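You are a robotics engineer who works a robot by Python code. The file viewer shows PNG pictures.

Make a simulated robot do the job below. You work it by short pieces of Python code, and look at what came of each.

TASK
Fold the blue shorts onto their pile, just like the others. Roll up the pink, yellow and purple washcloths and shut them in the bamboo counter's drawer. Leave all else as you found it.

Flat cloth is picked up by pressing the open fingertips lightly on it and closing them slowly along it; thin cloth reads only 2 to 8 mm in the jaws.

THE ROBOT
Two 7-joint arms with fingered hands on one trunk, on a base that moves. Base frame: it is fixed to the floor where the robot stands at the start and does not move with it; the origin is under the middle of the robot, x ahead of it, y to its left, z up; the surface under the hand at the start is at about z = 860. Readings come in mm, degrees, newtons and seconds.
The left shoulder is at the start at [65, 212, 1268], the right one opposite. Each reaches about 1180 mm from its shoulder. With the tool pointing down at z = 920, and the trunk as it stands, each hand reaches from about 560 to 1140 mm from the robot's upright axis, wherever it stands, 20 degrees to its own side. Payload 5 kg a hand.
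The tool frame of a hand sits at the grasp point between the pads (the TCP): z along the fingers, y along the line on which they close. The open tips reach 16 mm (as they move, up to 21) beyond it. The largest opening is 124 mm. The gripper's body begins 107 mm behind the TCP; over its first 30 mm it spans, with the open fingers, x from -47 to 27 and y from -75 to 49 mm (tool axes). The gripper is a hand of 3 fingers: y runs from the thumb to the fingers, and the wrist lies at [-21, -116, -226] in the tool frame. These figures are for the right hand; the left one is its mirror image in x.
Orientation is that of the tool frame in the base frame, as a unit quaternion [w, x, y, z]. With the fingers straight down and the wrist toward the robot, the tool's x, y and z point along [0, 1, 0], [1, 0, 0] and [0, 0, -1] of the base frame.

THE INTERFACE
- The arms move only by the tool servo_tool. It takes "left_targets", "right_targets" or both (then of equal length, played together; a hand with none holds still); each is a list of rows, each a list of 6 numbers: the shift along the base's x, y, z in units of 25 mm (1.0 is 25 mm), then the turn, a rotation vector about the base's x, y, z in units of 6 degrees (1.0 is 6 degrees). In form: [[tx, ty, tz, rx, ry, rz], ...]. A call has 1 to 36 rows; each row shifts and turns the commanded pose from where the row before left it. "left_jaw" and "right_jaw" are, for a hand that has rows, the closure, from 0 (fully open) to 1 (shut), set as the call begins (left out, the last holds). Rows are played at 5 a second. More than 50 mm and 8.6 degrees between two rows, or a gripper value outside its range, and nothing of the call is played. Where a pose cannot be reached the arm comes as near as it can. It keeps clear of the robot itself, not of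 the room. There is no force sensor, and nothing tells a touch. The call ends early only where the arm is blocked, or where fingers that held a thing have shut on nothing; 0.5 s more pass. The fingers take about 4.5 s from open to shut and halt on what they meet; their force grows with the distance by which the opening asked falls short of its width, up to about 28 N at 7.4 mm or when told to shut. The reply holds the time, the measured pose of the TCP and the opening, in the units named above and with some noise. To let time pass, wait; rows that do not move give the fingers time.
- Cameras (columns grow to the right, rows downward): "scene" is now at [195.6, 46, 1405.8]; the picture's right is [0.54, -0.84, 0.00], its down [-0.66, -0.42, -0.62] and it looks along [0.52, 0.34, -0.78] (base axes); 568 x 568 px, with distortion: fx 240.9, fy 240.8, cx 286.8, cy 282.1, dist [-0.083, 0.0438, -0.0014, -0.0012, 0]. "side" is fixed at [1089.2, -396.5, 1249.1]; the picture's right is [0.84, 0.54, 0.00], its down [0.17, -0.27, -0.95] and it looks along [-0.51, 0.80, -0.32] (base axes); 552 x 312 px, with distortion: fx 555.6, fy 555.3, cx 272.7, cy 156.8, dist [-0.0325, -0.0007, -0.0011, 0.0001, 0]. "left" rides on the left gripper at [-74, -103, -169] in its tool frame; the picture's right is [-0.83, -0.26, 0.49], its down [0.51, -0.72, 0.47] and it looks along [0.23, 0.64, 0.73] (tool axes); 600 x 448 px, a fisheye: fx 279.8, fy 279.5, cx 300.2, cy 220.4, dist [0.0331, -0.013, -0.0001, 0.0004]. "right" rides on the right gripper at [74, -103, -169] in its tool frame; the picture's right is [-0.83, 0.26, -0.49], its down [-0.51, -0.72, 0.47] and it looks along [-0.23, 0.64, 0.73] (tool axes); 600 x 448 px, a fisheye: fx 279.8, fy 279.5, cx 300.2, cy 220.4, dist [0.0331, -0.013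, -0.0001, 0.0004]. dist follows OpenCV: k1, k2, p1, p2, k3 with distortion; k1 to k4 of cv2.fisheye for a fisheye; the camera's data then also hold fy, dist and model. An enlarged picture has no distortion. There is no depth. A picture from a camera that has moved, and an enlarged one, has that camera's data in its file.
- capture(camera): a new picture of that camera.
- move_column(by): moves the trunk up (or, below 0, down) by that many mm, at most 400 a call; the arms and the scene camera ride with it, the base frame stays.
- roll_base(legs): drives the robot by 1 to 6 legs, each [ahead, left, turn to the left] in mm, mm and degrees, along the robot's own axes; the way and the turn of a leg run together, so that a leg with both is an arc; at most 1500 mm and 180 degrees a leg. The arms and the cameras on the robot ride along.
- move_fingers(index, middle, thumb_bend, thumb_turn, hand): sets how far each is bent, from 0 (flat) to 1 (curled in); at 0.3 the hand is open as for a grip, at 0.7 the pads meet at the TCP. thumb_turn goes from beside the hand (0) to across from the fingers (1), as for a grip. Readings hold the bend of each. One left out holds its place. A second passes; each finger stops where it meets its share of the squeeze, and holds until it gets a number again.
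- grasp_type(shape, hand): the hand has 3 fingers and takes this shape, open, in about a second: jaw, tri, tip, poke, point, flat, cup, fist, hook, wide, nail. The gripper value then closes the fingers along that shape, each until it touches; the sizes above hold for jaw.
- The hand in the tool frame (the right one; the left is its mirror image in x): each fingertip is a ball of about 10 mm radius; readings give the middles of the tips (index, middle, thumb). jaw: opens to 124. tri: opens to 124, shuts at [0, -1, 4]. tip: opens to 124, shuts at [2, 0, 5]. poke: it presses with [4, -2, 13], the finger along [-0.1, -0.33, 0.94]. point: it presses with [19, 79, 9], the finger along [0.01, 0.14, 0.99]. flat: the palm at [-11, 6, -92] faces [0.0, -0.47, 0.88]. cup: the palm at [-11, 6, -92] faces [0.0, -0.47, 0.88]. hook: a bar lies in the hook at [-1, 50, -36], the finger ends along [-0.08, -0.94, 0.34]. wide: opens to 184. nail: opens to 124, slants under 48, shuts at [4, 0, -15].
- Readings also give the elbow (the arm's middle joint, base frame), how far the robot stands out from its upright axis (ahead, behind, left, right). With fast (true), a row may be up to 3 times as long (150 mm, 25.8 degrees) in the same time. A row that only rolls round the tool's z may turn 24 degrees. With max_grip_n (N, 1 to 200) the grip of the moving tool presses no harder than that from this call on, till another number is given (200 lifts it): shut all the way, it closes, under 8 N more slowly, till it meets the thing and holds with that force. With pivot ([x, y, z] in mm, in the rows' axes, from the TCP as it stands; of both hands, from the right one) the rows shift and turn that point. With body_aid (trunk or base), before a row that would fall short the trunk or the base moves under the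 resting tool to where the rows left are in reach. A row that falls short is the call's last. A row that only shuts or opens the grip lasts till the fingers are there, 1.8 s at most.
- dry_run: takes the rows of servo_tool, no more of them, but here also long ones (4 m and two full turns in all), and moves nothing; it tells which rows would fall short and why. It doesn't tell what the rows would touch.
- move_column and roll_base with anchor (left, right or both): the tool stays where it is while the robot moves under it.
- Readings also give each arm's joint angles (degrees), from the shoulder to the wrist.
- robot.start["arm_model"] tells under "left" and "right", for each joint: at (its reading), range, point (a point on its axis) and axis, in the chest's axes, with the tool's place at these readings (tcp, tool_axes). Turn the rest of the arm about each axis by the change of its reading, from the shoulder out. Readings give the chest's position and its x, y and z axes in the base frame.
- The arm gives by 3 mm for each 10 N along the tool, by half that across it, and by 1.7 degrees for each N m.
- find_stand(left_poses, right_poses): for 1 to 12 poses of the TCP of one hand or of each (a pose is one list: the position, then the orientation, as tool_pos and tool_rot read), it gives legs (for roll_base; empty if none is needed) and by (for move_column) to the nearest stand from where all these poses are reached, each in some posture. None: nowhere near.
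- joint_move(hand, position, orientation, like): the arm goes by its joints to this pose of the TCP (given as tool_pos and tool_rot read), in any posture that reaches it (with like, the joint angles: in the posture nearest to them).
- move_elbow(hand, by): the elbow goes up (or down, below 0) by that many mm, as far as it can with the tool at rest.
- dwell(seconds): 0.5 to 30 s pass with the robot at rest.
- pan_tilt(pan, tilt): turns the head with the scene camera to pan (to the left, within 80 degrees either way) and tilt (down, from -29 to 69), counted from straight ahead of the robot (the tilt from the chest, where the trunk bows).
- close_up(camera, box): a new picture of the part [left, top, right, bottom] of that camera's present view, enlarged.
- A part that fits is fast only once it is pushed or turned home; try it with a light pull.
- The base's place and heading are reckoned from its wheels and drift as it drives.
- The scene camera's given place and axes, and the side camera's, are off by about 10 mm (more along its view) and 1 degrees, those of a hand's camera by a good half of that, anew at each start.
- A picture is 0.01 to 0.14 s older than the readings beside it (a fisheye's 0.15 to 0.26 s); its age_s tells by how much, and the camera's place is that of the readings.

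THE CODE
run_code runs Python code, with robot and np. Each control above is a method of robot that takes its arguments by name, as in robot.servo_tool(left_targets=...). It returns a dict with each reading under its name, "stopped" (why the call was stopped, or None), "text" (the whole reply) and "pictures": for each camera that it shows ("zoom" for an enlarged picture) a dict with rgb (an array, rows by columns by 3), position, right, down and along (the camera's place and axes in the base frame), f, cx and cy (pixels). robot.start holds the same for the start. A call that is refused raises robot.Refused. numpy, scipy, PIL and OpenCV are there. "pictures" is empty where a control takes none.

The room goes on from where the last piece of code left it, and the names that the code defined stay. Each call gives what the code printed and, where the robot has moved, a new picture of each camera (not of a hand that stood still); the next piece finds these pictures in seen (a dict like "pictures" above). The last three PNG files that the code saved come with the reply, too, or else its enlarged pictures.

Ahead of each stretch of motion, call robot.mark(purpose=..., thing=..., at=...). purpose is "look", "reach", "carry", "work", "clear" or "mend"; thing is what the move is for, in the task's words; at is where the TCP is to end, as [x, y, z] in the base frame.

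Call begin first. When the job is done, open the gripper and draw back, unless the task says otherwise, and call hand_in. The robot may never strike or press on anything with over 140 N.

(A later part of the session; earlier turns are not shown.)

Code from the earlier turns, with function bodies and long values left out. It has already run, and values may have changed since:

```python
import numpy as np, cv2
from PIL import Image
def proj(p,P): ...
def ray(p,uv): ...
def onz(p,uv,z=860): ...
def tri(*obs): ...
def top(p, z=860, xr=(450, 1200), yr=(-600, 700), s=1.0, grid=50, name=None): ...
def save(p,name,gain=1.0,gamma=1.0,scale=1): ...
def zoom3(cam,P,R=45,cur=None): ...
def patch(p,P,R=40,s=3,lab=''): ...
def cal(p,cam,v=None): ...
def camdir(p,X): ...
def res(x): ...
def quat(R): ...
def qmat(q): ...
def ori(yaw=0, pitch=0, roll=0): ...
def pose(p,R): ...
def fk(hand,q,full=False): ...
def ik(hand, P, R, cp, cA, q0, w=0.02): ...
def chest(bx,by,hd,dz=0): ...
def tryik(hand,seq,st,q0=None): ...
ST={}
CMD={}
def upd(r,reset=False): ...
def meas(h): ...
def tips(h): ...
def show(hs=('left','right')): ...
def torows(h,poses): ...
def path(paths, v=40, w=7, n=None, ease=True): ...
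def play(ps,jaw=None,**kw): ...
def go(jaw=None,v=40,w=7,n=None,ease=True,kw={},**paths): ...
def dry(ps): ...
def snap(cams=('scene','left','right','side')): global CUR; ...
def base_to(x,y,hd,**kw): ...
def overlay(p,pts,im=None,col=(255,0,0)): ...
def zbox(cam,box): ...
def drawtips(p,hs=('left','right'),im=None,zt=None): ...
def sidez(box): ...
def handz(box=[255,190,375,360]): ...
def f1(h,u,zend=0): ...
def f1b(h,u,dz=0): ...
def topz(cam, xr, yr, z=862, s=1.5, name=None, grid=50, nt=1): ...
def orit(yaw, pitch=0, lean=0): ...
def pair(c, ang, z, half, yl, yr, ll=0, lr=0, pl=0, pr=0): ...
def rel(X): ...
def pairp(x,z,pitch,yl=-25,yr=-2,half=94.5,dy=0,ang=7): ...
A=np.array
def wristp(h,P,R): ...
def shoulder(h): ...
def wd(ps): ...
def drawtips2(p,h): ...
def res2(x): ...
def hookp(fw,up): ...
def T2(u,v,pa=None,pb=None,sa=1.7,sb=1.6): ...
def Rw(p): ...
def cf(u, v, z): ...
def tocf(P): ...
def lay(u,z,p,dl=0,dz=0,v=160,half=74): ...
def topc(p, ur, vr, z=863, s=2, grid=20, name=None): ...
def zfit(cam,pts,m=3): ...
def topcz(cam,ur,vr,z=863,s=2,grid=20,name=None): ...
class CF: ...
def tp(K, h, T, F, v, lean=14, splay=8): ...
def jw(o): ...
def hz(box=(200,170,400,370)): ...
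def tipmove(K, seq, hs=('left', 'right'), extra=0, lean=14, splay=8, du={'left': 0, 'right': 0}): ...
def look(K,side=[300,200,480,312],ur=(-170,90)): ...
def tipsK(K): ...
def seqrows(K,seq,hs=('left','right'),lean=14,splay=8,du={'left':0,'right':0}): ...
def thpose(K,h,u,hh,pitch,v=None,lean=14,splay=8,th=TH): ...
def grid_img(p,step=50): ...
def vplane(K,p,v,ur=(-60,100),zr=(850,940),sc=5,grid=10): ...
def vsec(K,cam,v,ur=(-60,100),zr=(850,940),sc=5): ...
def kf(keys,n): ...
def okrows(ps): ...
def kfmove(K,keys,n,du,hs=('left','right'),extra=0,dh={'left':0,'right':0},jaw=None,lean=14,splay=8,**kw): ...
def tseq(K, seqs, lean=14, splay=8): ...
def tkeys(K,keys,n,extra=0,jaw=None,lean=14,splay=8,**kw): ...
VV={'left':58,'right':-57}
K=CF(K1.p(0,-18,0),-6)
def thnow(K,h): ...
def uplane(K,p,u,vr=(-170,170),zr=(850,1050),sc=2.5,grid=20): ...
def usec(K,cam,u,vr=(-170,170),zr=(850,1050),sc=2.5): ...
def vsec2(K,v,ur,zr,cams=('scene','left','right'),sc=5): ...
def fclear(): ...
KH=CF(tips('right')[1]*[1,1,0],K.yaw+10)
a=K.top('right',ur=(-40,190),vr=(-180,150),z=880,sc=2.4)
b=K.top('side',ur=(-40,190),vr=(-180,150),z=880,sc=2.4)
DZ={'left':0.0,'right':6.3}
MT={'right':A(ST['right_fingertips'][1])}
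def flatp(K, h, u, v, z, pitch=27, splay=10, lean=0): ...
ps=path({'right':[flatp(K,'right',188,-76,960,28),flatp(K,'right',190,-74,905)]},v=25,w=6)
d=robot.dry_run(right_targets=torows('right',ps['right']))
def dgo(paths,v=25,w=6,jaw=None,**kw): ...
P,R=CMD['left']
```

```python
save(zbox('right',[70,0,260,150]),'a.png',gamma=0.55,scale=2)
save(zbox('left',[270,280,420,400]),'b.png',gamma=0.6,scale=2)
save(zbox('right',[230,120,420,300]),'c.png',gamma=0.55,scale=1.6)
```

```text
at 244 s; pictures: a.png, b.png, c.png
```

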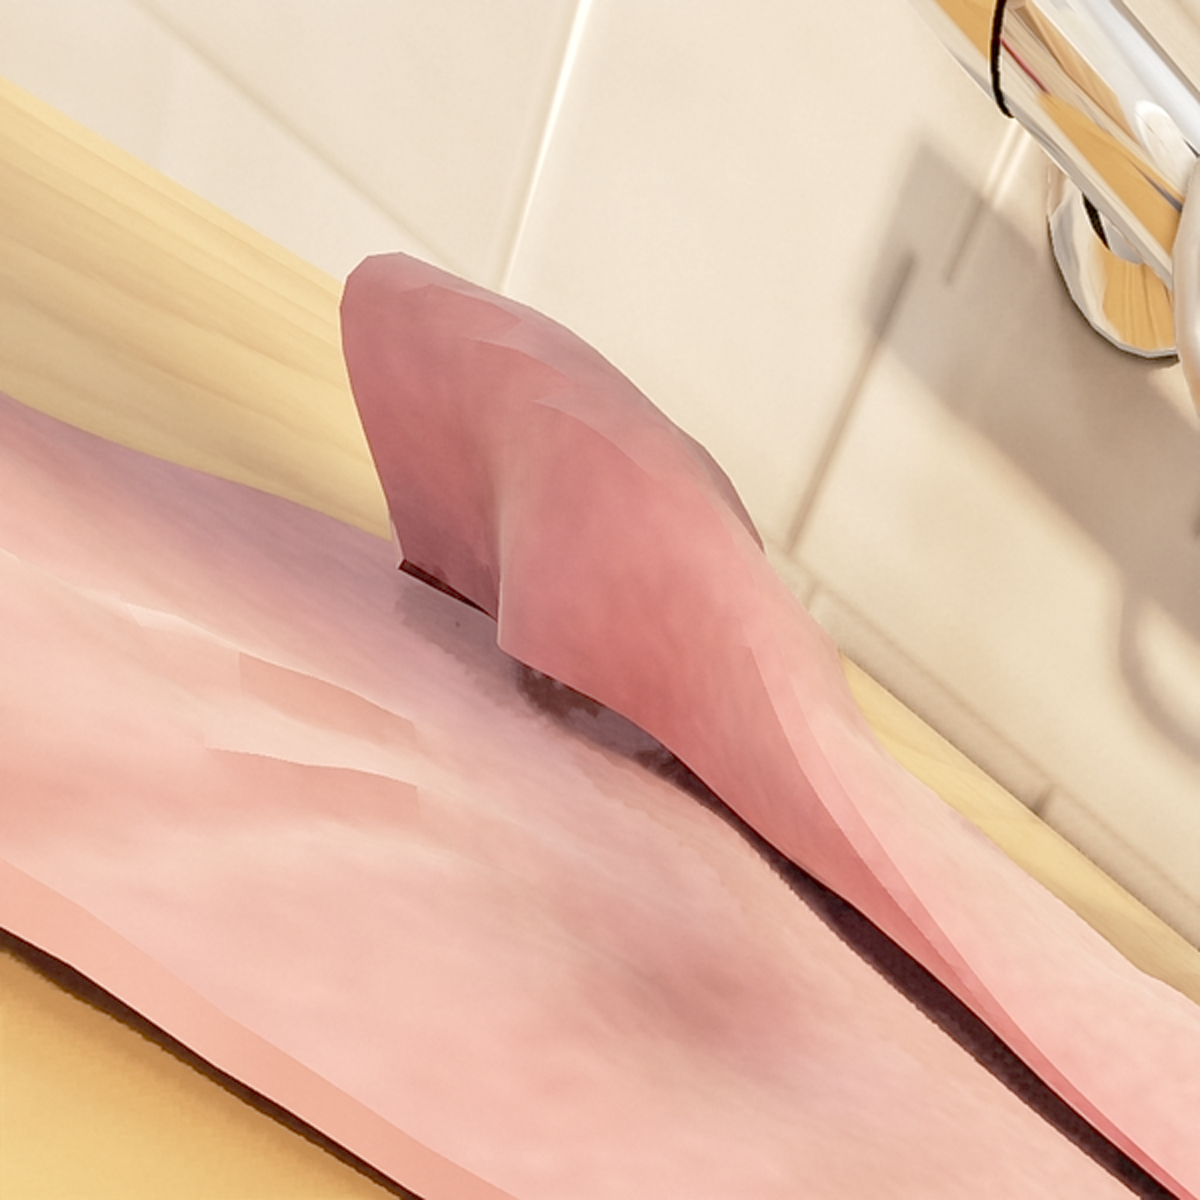

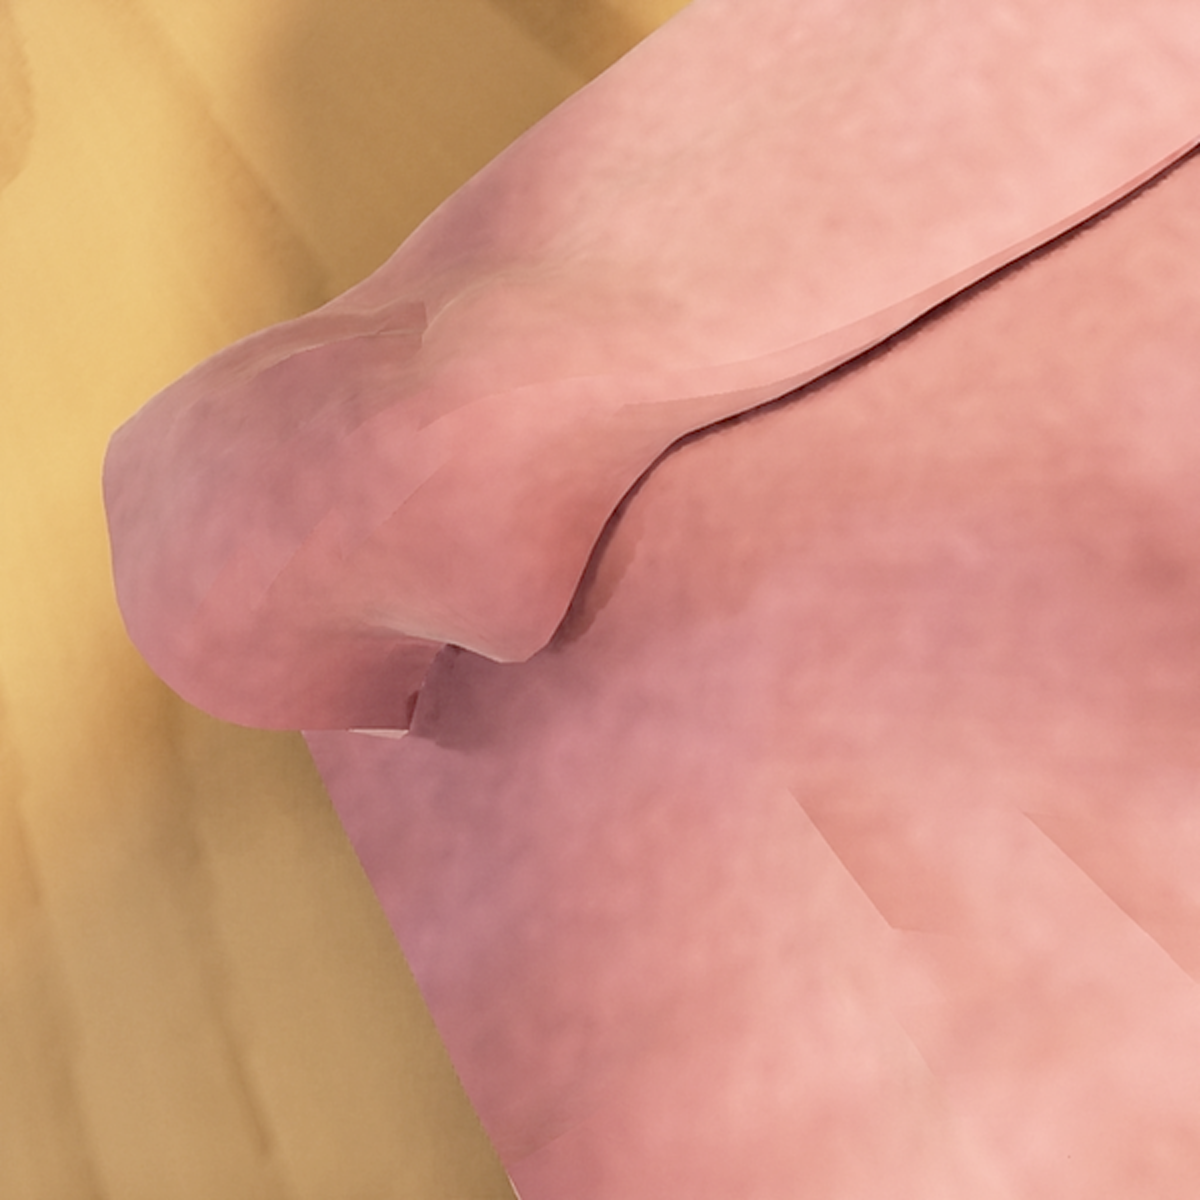

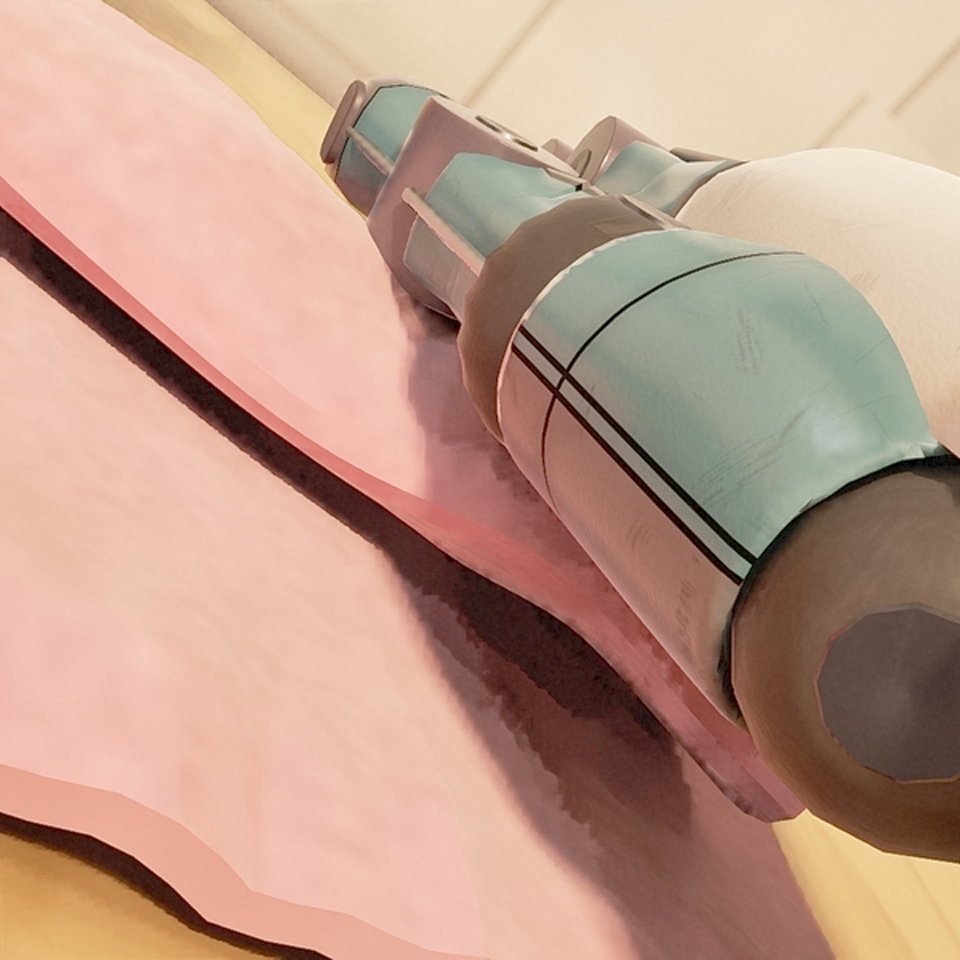

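```python
robot.mark(purpose='mend',thing='pink washcloth',at=K.p(115,-68,945).tolist())
dgo({'right':[flatp(K,'right',230,-88,925),(K.p(118,-70,950),K.R('right',14,8,9))],'left':[(K.p(100,76,945),K.R('left',22,4,10)),(K.p(112,72,945),K.R('left',12,10,9))]},v=30)
for h in VV: r=upd(robot.grasp_type(shape='jaw',hand=h))
fclear(); tipsK(K); look(K,side=[360,190,552,312],ur=(-60,200))
```

```text
left elbow [ 507.  614. 1396.] bulge [ 713.  517. 1227.] low 1113 wrist [ 828.  462. 1132.] q [135.1, 21.9, -144.7, 81.1, 32.7, -5.4, 104.8]
right elbow [ 596. -199. 1265.] bulge [ 725.   39. 1182.] low 1089 wrist [ 798.  173. 1136.] q [116.1, 33.4, -107.9, 92.6, 35.2, -54.2, 90.7]
left err [ 1.16 -1.25 -0.5 ] open 122.0 tips [[180.5, 50.9, 84.3], [186.2, 74.7, 80.6], [43.1, 81.2, 51.7]]
right err [ 1.74 -2.7  -0.4 ] open 118.2 tips [[189.0, -51.9, 85.9], [195.6, -75.0, 83.6], [58.5, -72.0, 49.6]]
at 247 s; pictures: scene, right, left, side, a.png, b.png, c.png
```

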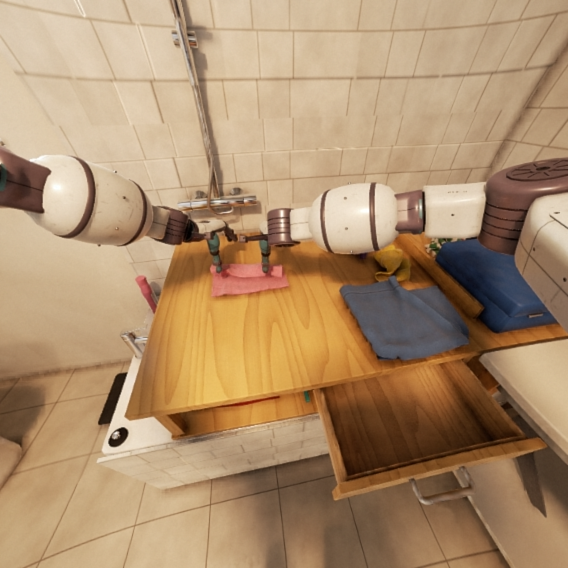

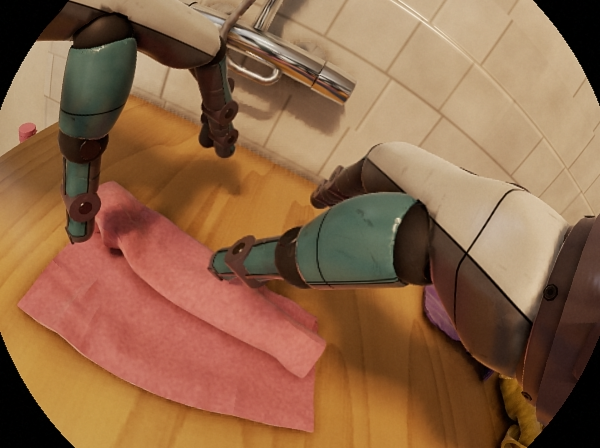

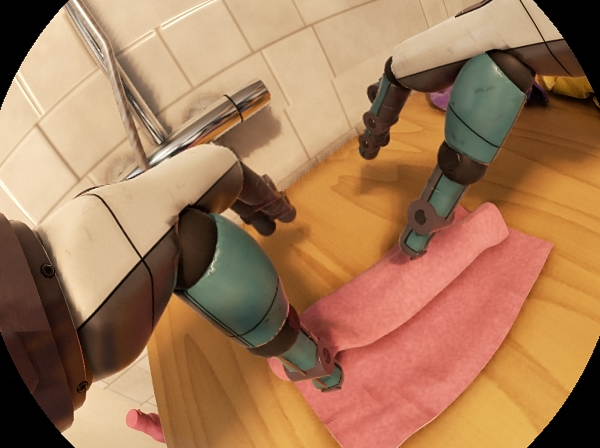

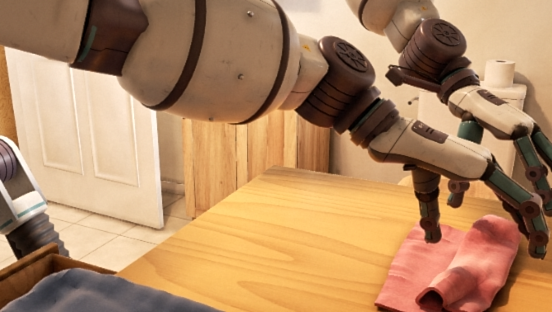

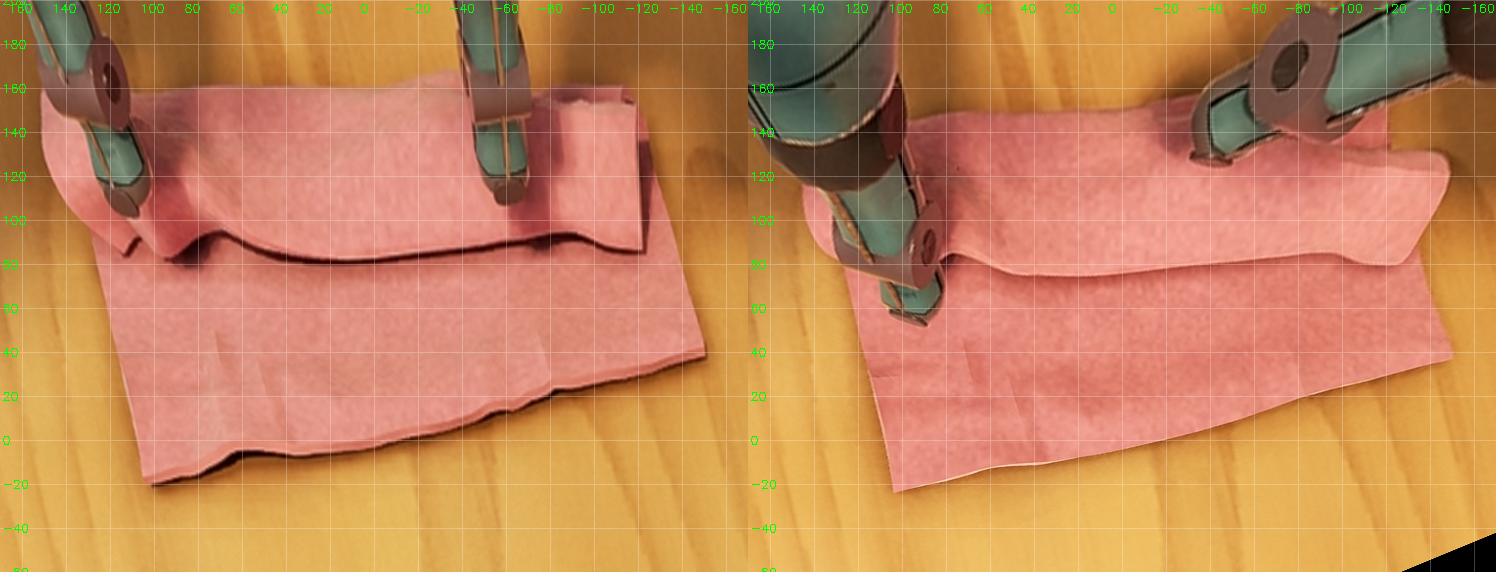

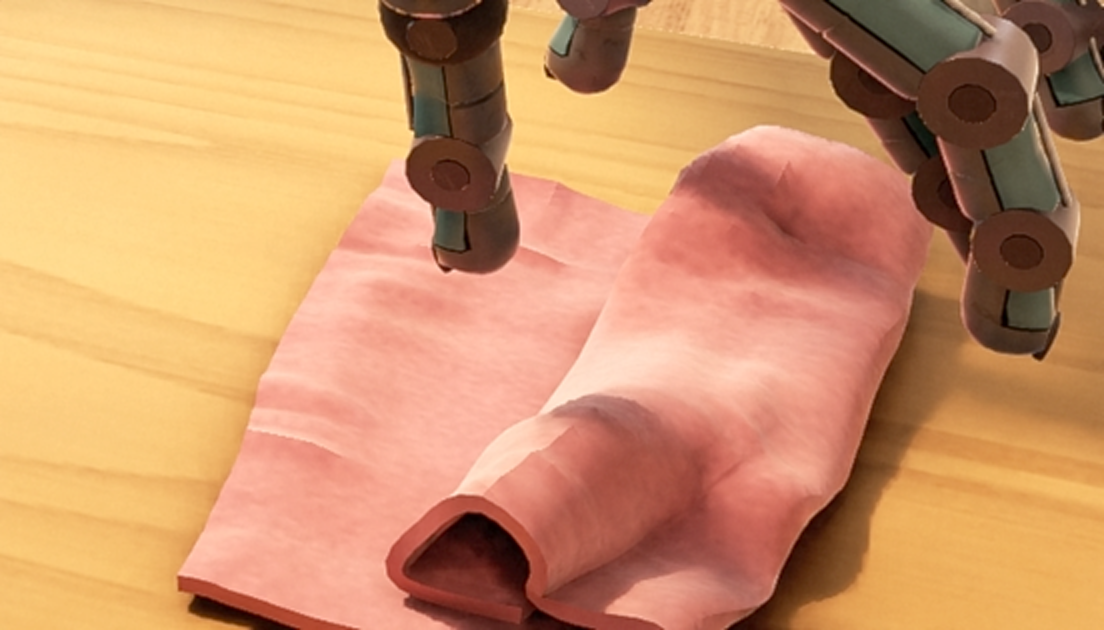

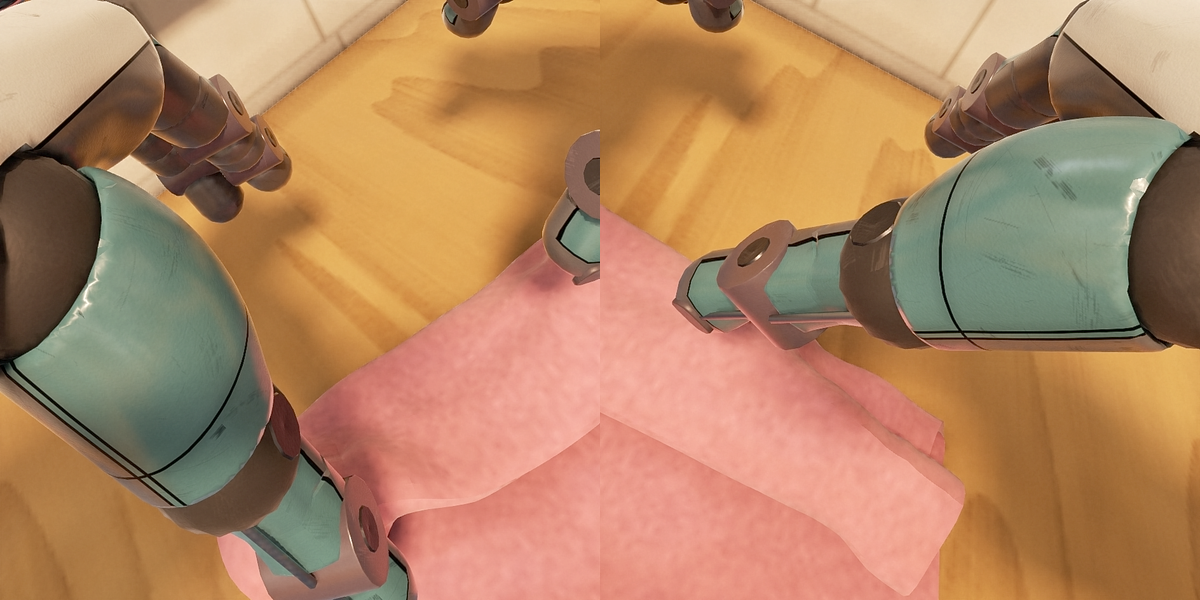

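```python
VV={'left':68,'right':-66}
robot.mark(purpose='work',thing='pink washcloth',at=K.p(140,-66,885).tolist())
r=tkeys(K,{'left':[(43,52,183,82,72),(55,30,176,42,70),(66,10,168,12,68),(68,1.5,166,0,68)],
           'right':[(58,50,192,84,-68),(63,30,185,43,-67),(68,10,179,12,-66),(69,1.5,177,0,-66)]},7)
fclear()
r=tkeys(K,{'left':[(68,1.5,166,0,68),(96,1.5,159,1,68),(126,1.5,155,1,68)],'right':[(69,1.5,177,0,-66),(100,1.5,169,1,-66),(132,1.5,163,1,-66)]},14,extra=2,jaw={'left':1.0,'right':1.0})
tipsK(K); look(K,side=[370,200,552,312],ur=(-60,200))
```

```text
left elbow [ 537.  573. 1349.] bulge [ 756.  505. 1184.] low 1070 wrist [ 880.  466. 1091.] q [128.9, 16.2, -147.0, 67.4, -19.6, 13.2, 166.2]
right elbow [ 601. -185. 1241.] bulge [ 762.   29. 1149.] low 1054 wrist [ 853.  150. 1097.] q [113.0, 31.6, -108.1, 82.2, 54.9, -43.6, 81.1]
left err [ 0.38 -0.48  0.57] open 0.0 tips [[143.0, 57.1, 2.7], [148.6, 81.3, -3.2], [125.5, 69.8, 3.2]]
right err [ 2.02 -2.7   0.67] open 1.1 tips [[154.7, -59.8, 3.5], [159.3, -82.3, -2.3], [128.5, -70.2, 0.8]]
at 254 s; pictures: scene, right, left, side, a.png, b.png, c.png
```

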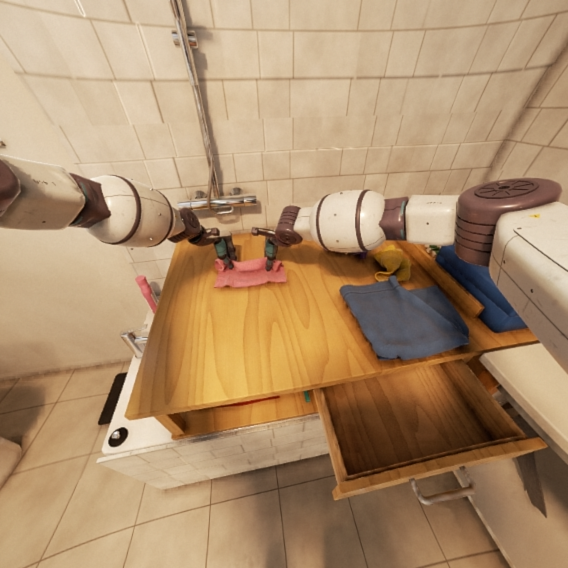

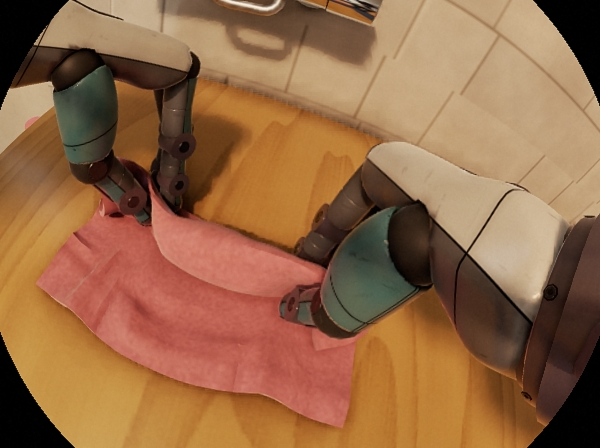

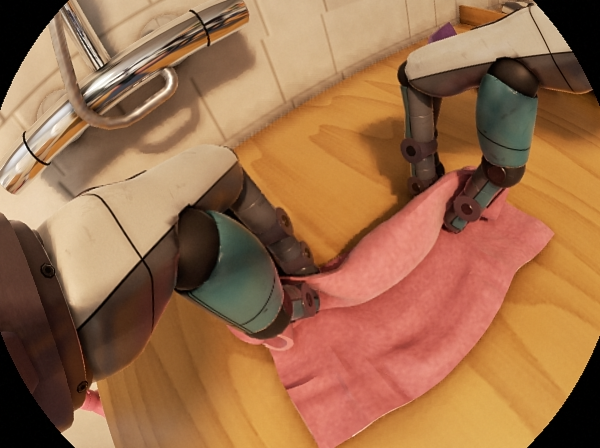

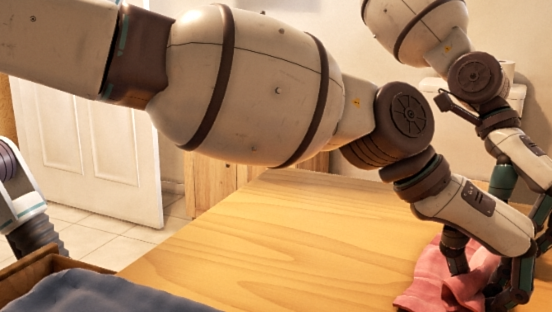

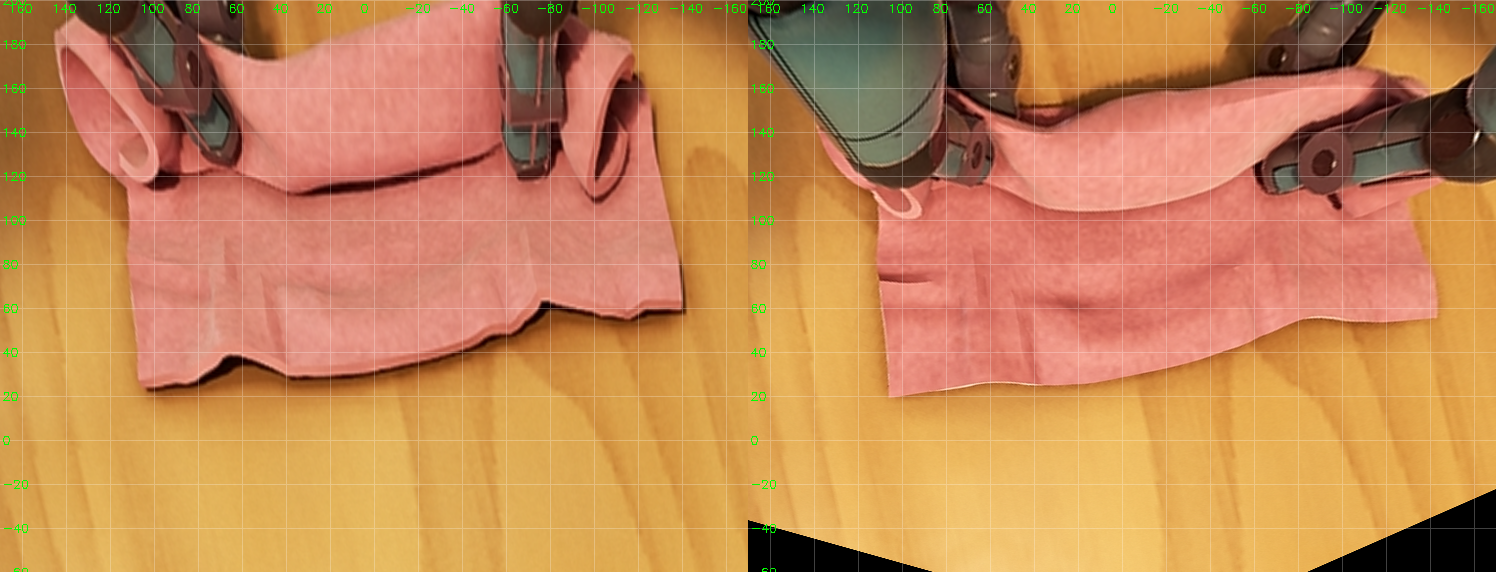

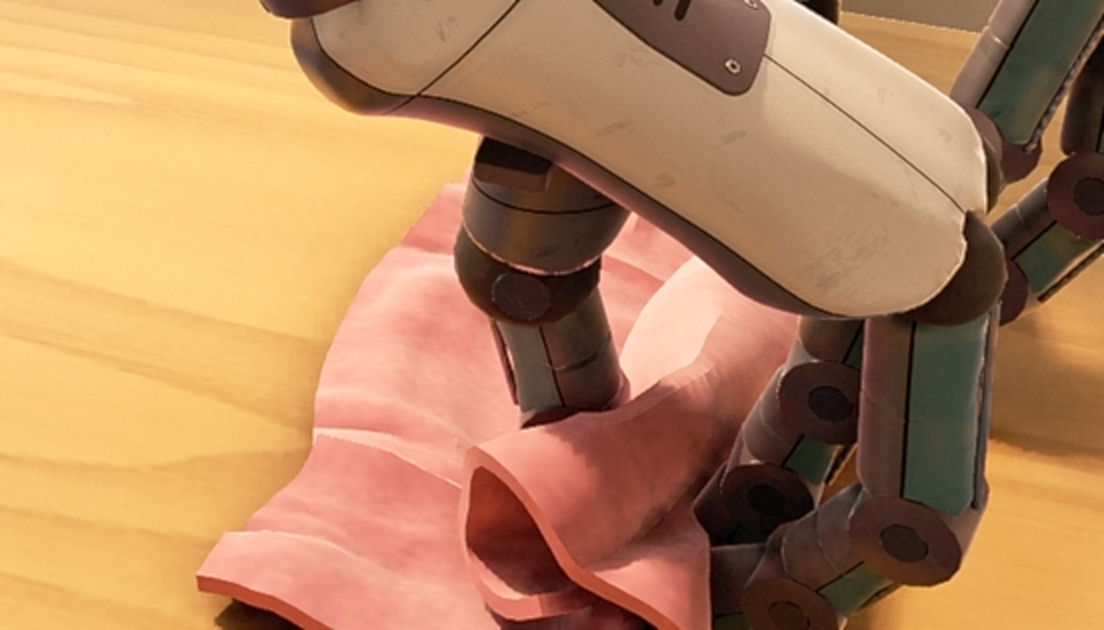

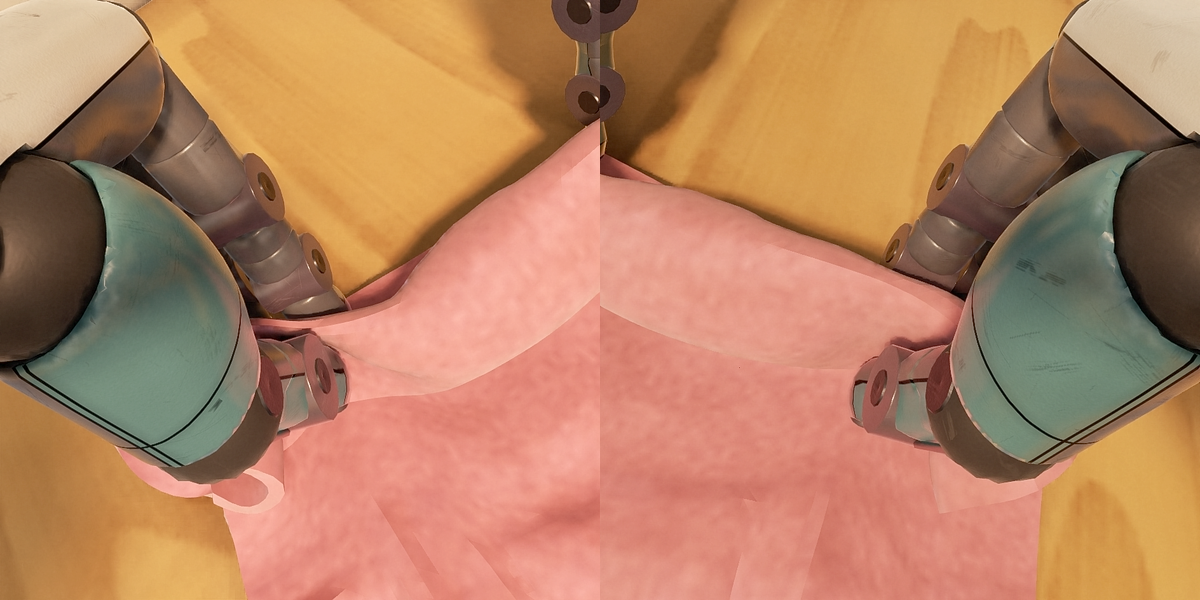

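```python
print({h:thnow(K,h) for h in VV}); fclear()
L_=[(128,14,10,69),(126,25,30,71),(120,27,49,73)]
R_=[(137,14,10,-67),(137,25,30,-69),(133,27,50,-71)]
ps=path({'left':[thpose(K,'left',a,b,c,v=v) for a,b,c,v in L_],'right':[thpose(K,'right',a,b,c,v=v) for a,b,c,v in R_]},v=12,w=6)
d=robot.dry_run(**{h+'_targets':torows(h,ps[h]) for h in ps}); print(d['text'][:400])
if 'every row' in d['text']:
    robot.mark(purpose='work',thing='pink washcloth',at=ps['right'][-1][0].tolist())
    play(ps); tipsK(K); fclear(); look(K,side=[370,190,552,312],ur=(-30,230))
```

```text
{'left': (np.float64(127.1), np.float64(69.8), np.float64(0.7000000000000455)), 'right': (np.float64(134.1), np.float64(-67.8), np.float64(0.7000000000000455))}
left elbow [ 545.  561. 1331.] bulge [ 775.  499. 1178.] low 1068 wrist [ 904.  465. 1093.] q [126.5, 14.7, -145.4, 61.3, -19.0, 16.9, 165.0]
right elbow [ 605. -172. 1237.] bulge [ 781.   32. 1149.] low 1055 wrist [ 879.  147. 1100.] q [112.5, 30.0, -107.3, 76.9, 59.1, -42.2, 75.9]
every row is in reach
left fingertips at the last pose, as now bent (base frame): [[988.0, 358.0, 913.0], [998.0, 380.0, 913.0], [978.0, 369.0, 899.0]]
right fingertips at the last pose, as now bent (base frame): [[990.0, 230.0, 921.0], [994.0, 208.0, 921.0], [975.0, 222.0, 901.0]]
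left err [ 0.47 -2.05  0.76] open 0.0 tips [[129.6, 58.8, 40.5], [134.2, 84.6, 38.5], [119.6, 70.5, 26.8]]
right err [ 1.36 -0.9   1.27] open 0.0 tips [[145.1, -60.0, 42.3], [151.6, -83.4, 42.0], [132.2, -70.6, 24.5]]
left elbow [ 442.  717. 1160.] bulge [ 648.  566. 1037.] low 934 wrist [764. 481. 968.] q [100.5, 38.3, -105.2, 83.3, -56.7, -29.0, 145.4]
right elbow [ 574. -211. 1146.] bulge [ 682.   26. 1035.] low 935 wrist [743. 160. 972.] q [99.0, 34.8, -104.1, 93.2, -25.4, -62.0, 116.3]
at 256 s; pictures: scene, right, left, side, a.png, b.png, c.png
```

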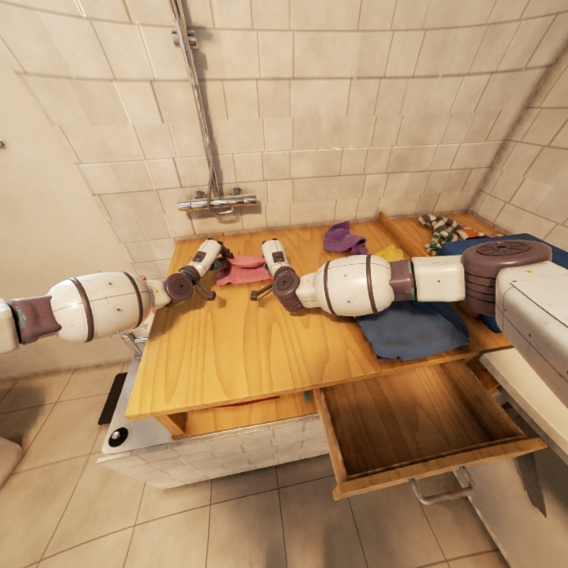

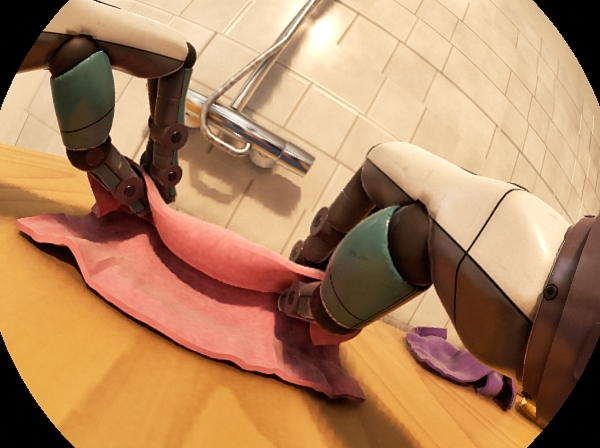

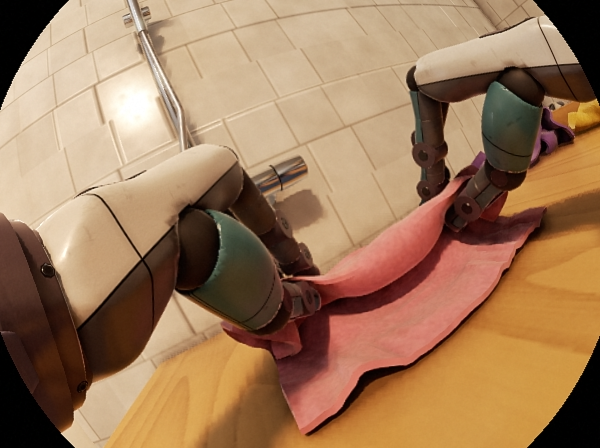

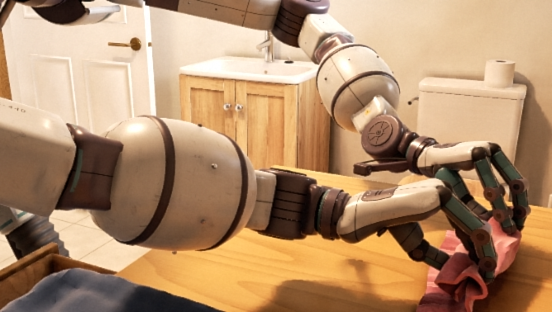

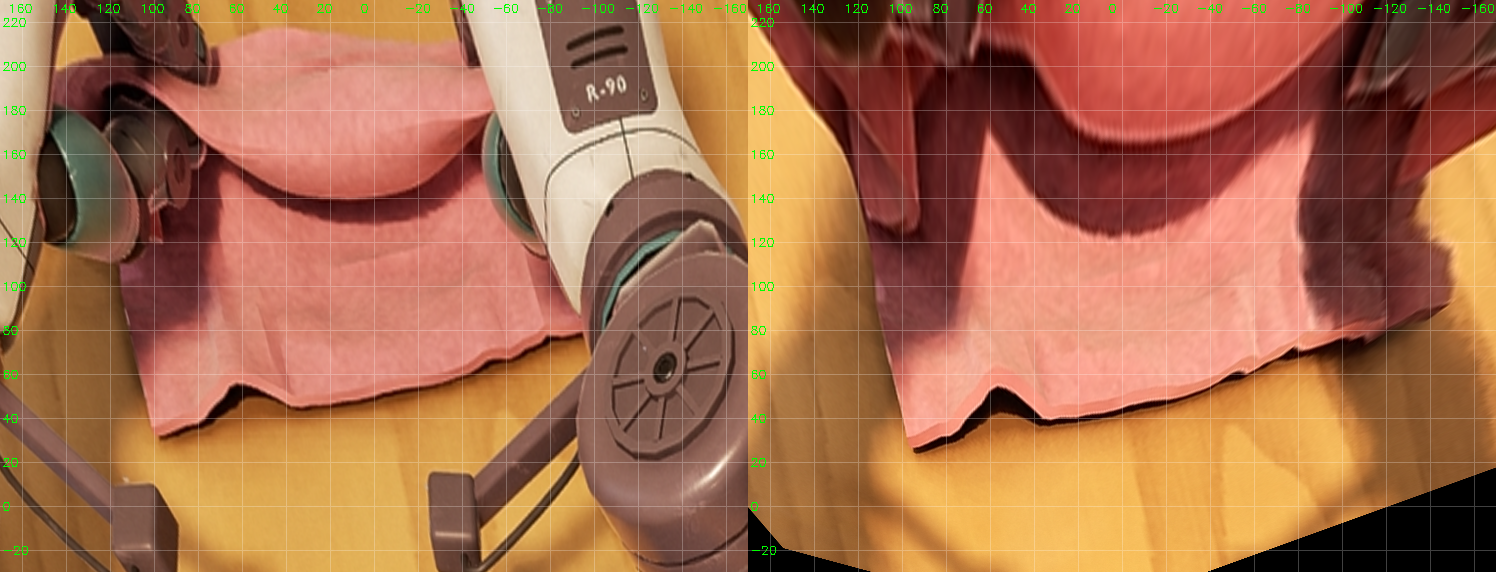

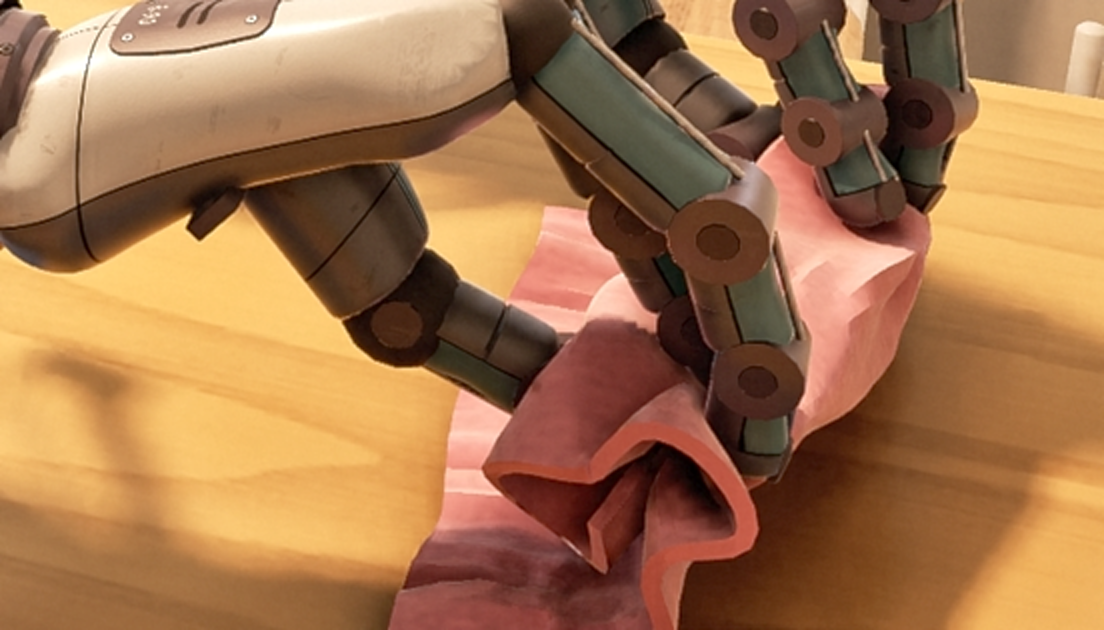

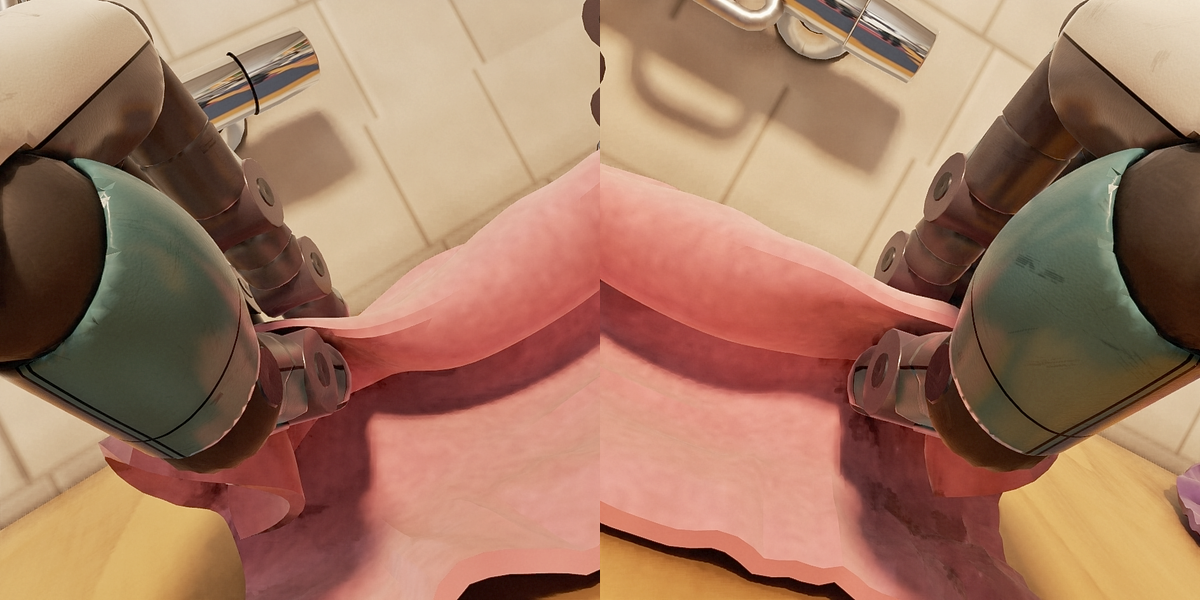

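```python
L_=[(110,19,50,73),(101,8,50,72),(96,3,49,71)]
R_=[(124,19,51,-71),(116,8,51,-70),(111,4,50,-69)]
robot.mark(purpose='work',thing='pink washcloth',at=K.p(118,-69,897).tolist())
dgo({'left':[thpose(K,'left',a,b,c,v=v) for a,b,c,v in L_],'right':[thpose(K,'right',a,b,c,v=v) for a,b,c,v in R_]},v=8)
fclear()
play({h:[(CMD[h][0]+[0,0,z],CMD[h][1]) for z in (1,2.5,4,5)] for h in VV},jaw={h:jw(18) for h in VV})
dgo({h:[(CMD[h][0]-K.u*11+[0,0,7],K.R(h,43)),(CMD[h][0]-K.u*12+[0,0,28],K.R(h,28)),(CMD[h][0]+K.u*4+[0,0,48],K.R(h,5))] for h in VV},v=16,w=7,jaw={h:jw(62) for h in VV})
tipsK(K); fclear(); look(K,side=[370,200,552,312],ur=(-30,230))
```

```text
left elbow [ 429.  725. 1144.] bulge [ 628.  570. 1016.] low 911 wrist [741. 483. 943.] q [97.9, 39.8, -104.7, 85.4, -58.5, -30.9, 145.0]
right elbow [ 570. -211. 1131.] bulge [ 668.   28. 1014.] low 913 wrist [722. 162. 949.] q [97.0, 34.7, -104.7, 94.3, -27.4, -64.1, 117.4]
left err [-0.43 -0.45 -0.94] open 59.3 tips [[143.4, 55.4, 70.4], [148.1, 76.7, 66.0], [64.4, 74.7, 59.3]]
right err [ 1.96 -2.87  0.17] open 59.7 tips [[161.3, -55.5, 72.0], [164.5, -78.8, 67.6], [81.7, -75.6, 62.4]]
left elbow [ 453.  669. 1087.] bulge [ 704.  543. 1122.] low 1037 wrist [ 845.  472. 1142.] q [87.6, 31.1, -59.4, 77.7, 61.9, -53.6, 21.2]
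right elbow [ 592. -208. 1259.] bulge [ 744.   22. 1190.] low 1101 wrist [ 829.  152. 1152.] q [115.2, 34.6, -104.5, 88.8, 48.4, -48.7, 84.0]
at 266 s; pictures: scene, right, left, side, a.png, b.png, c.png
```

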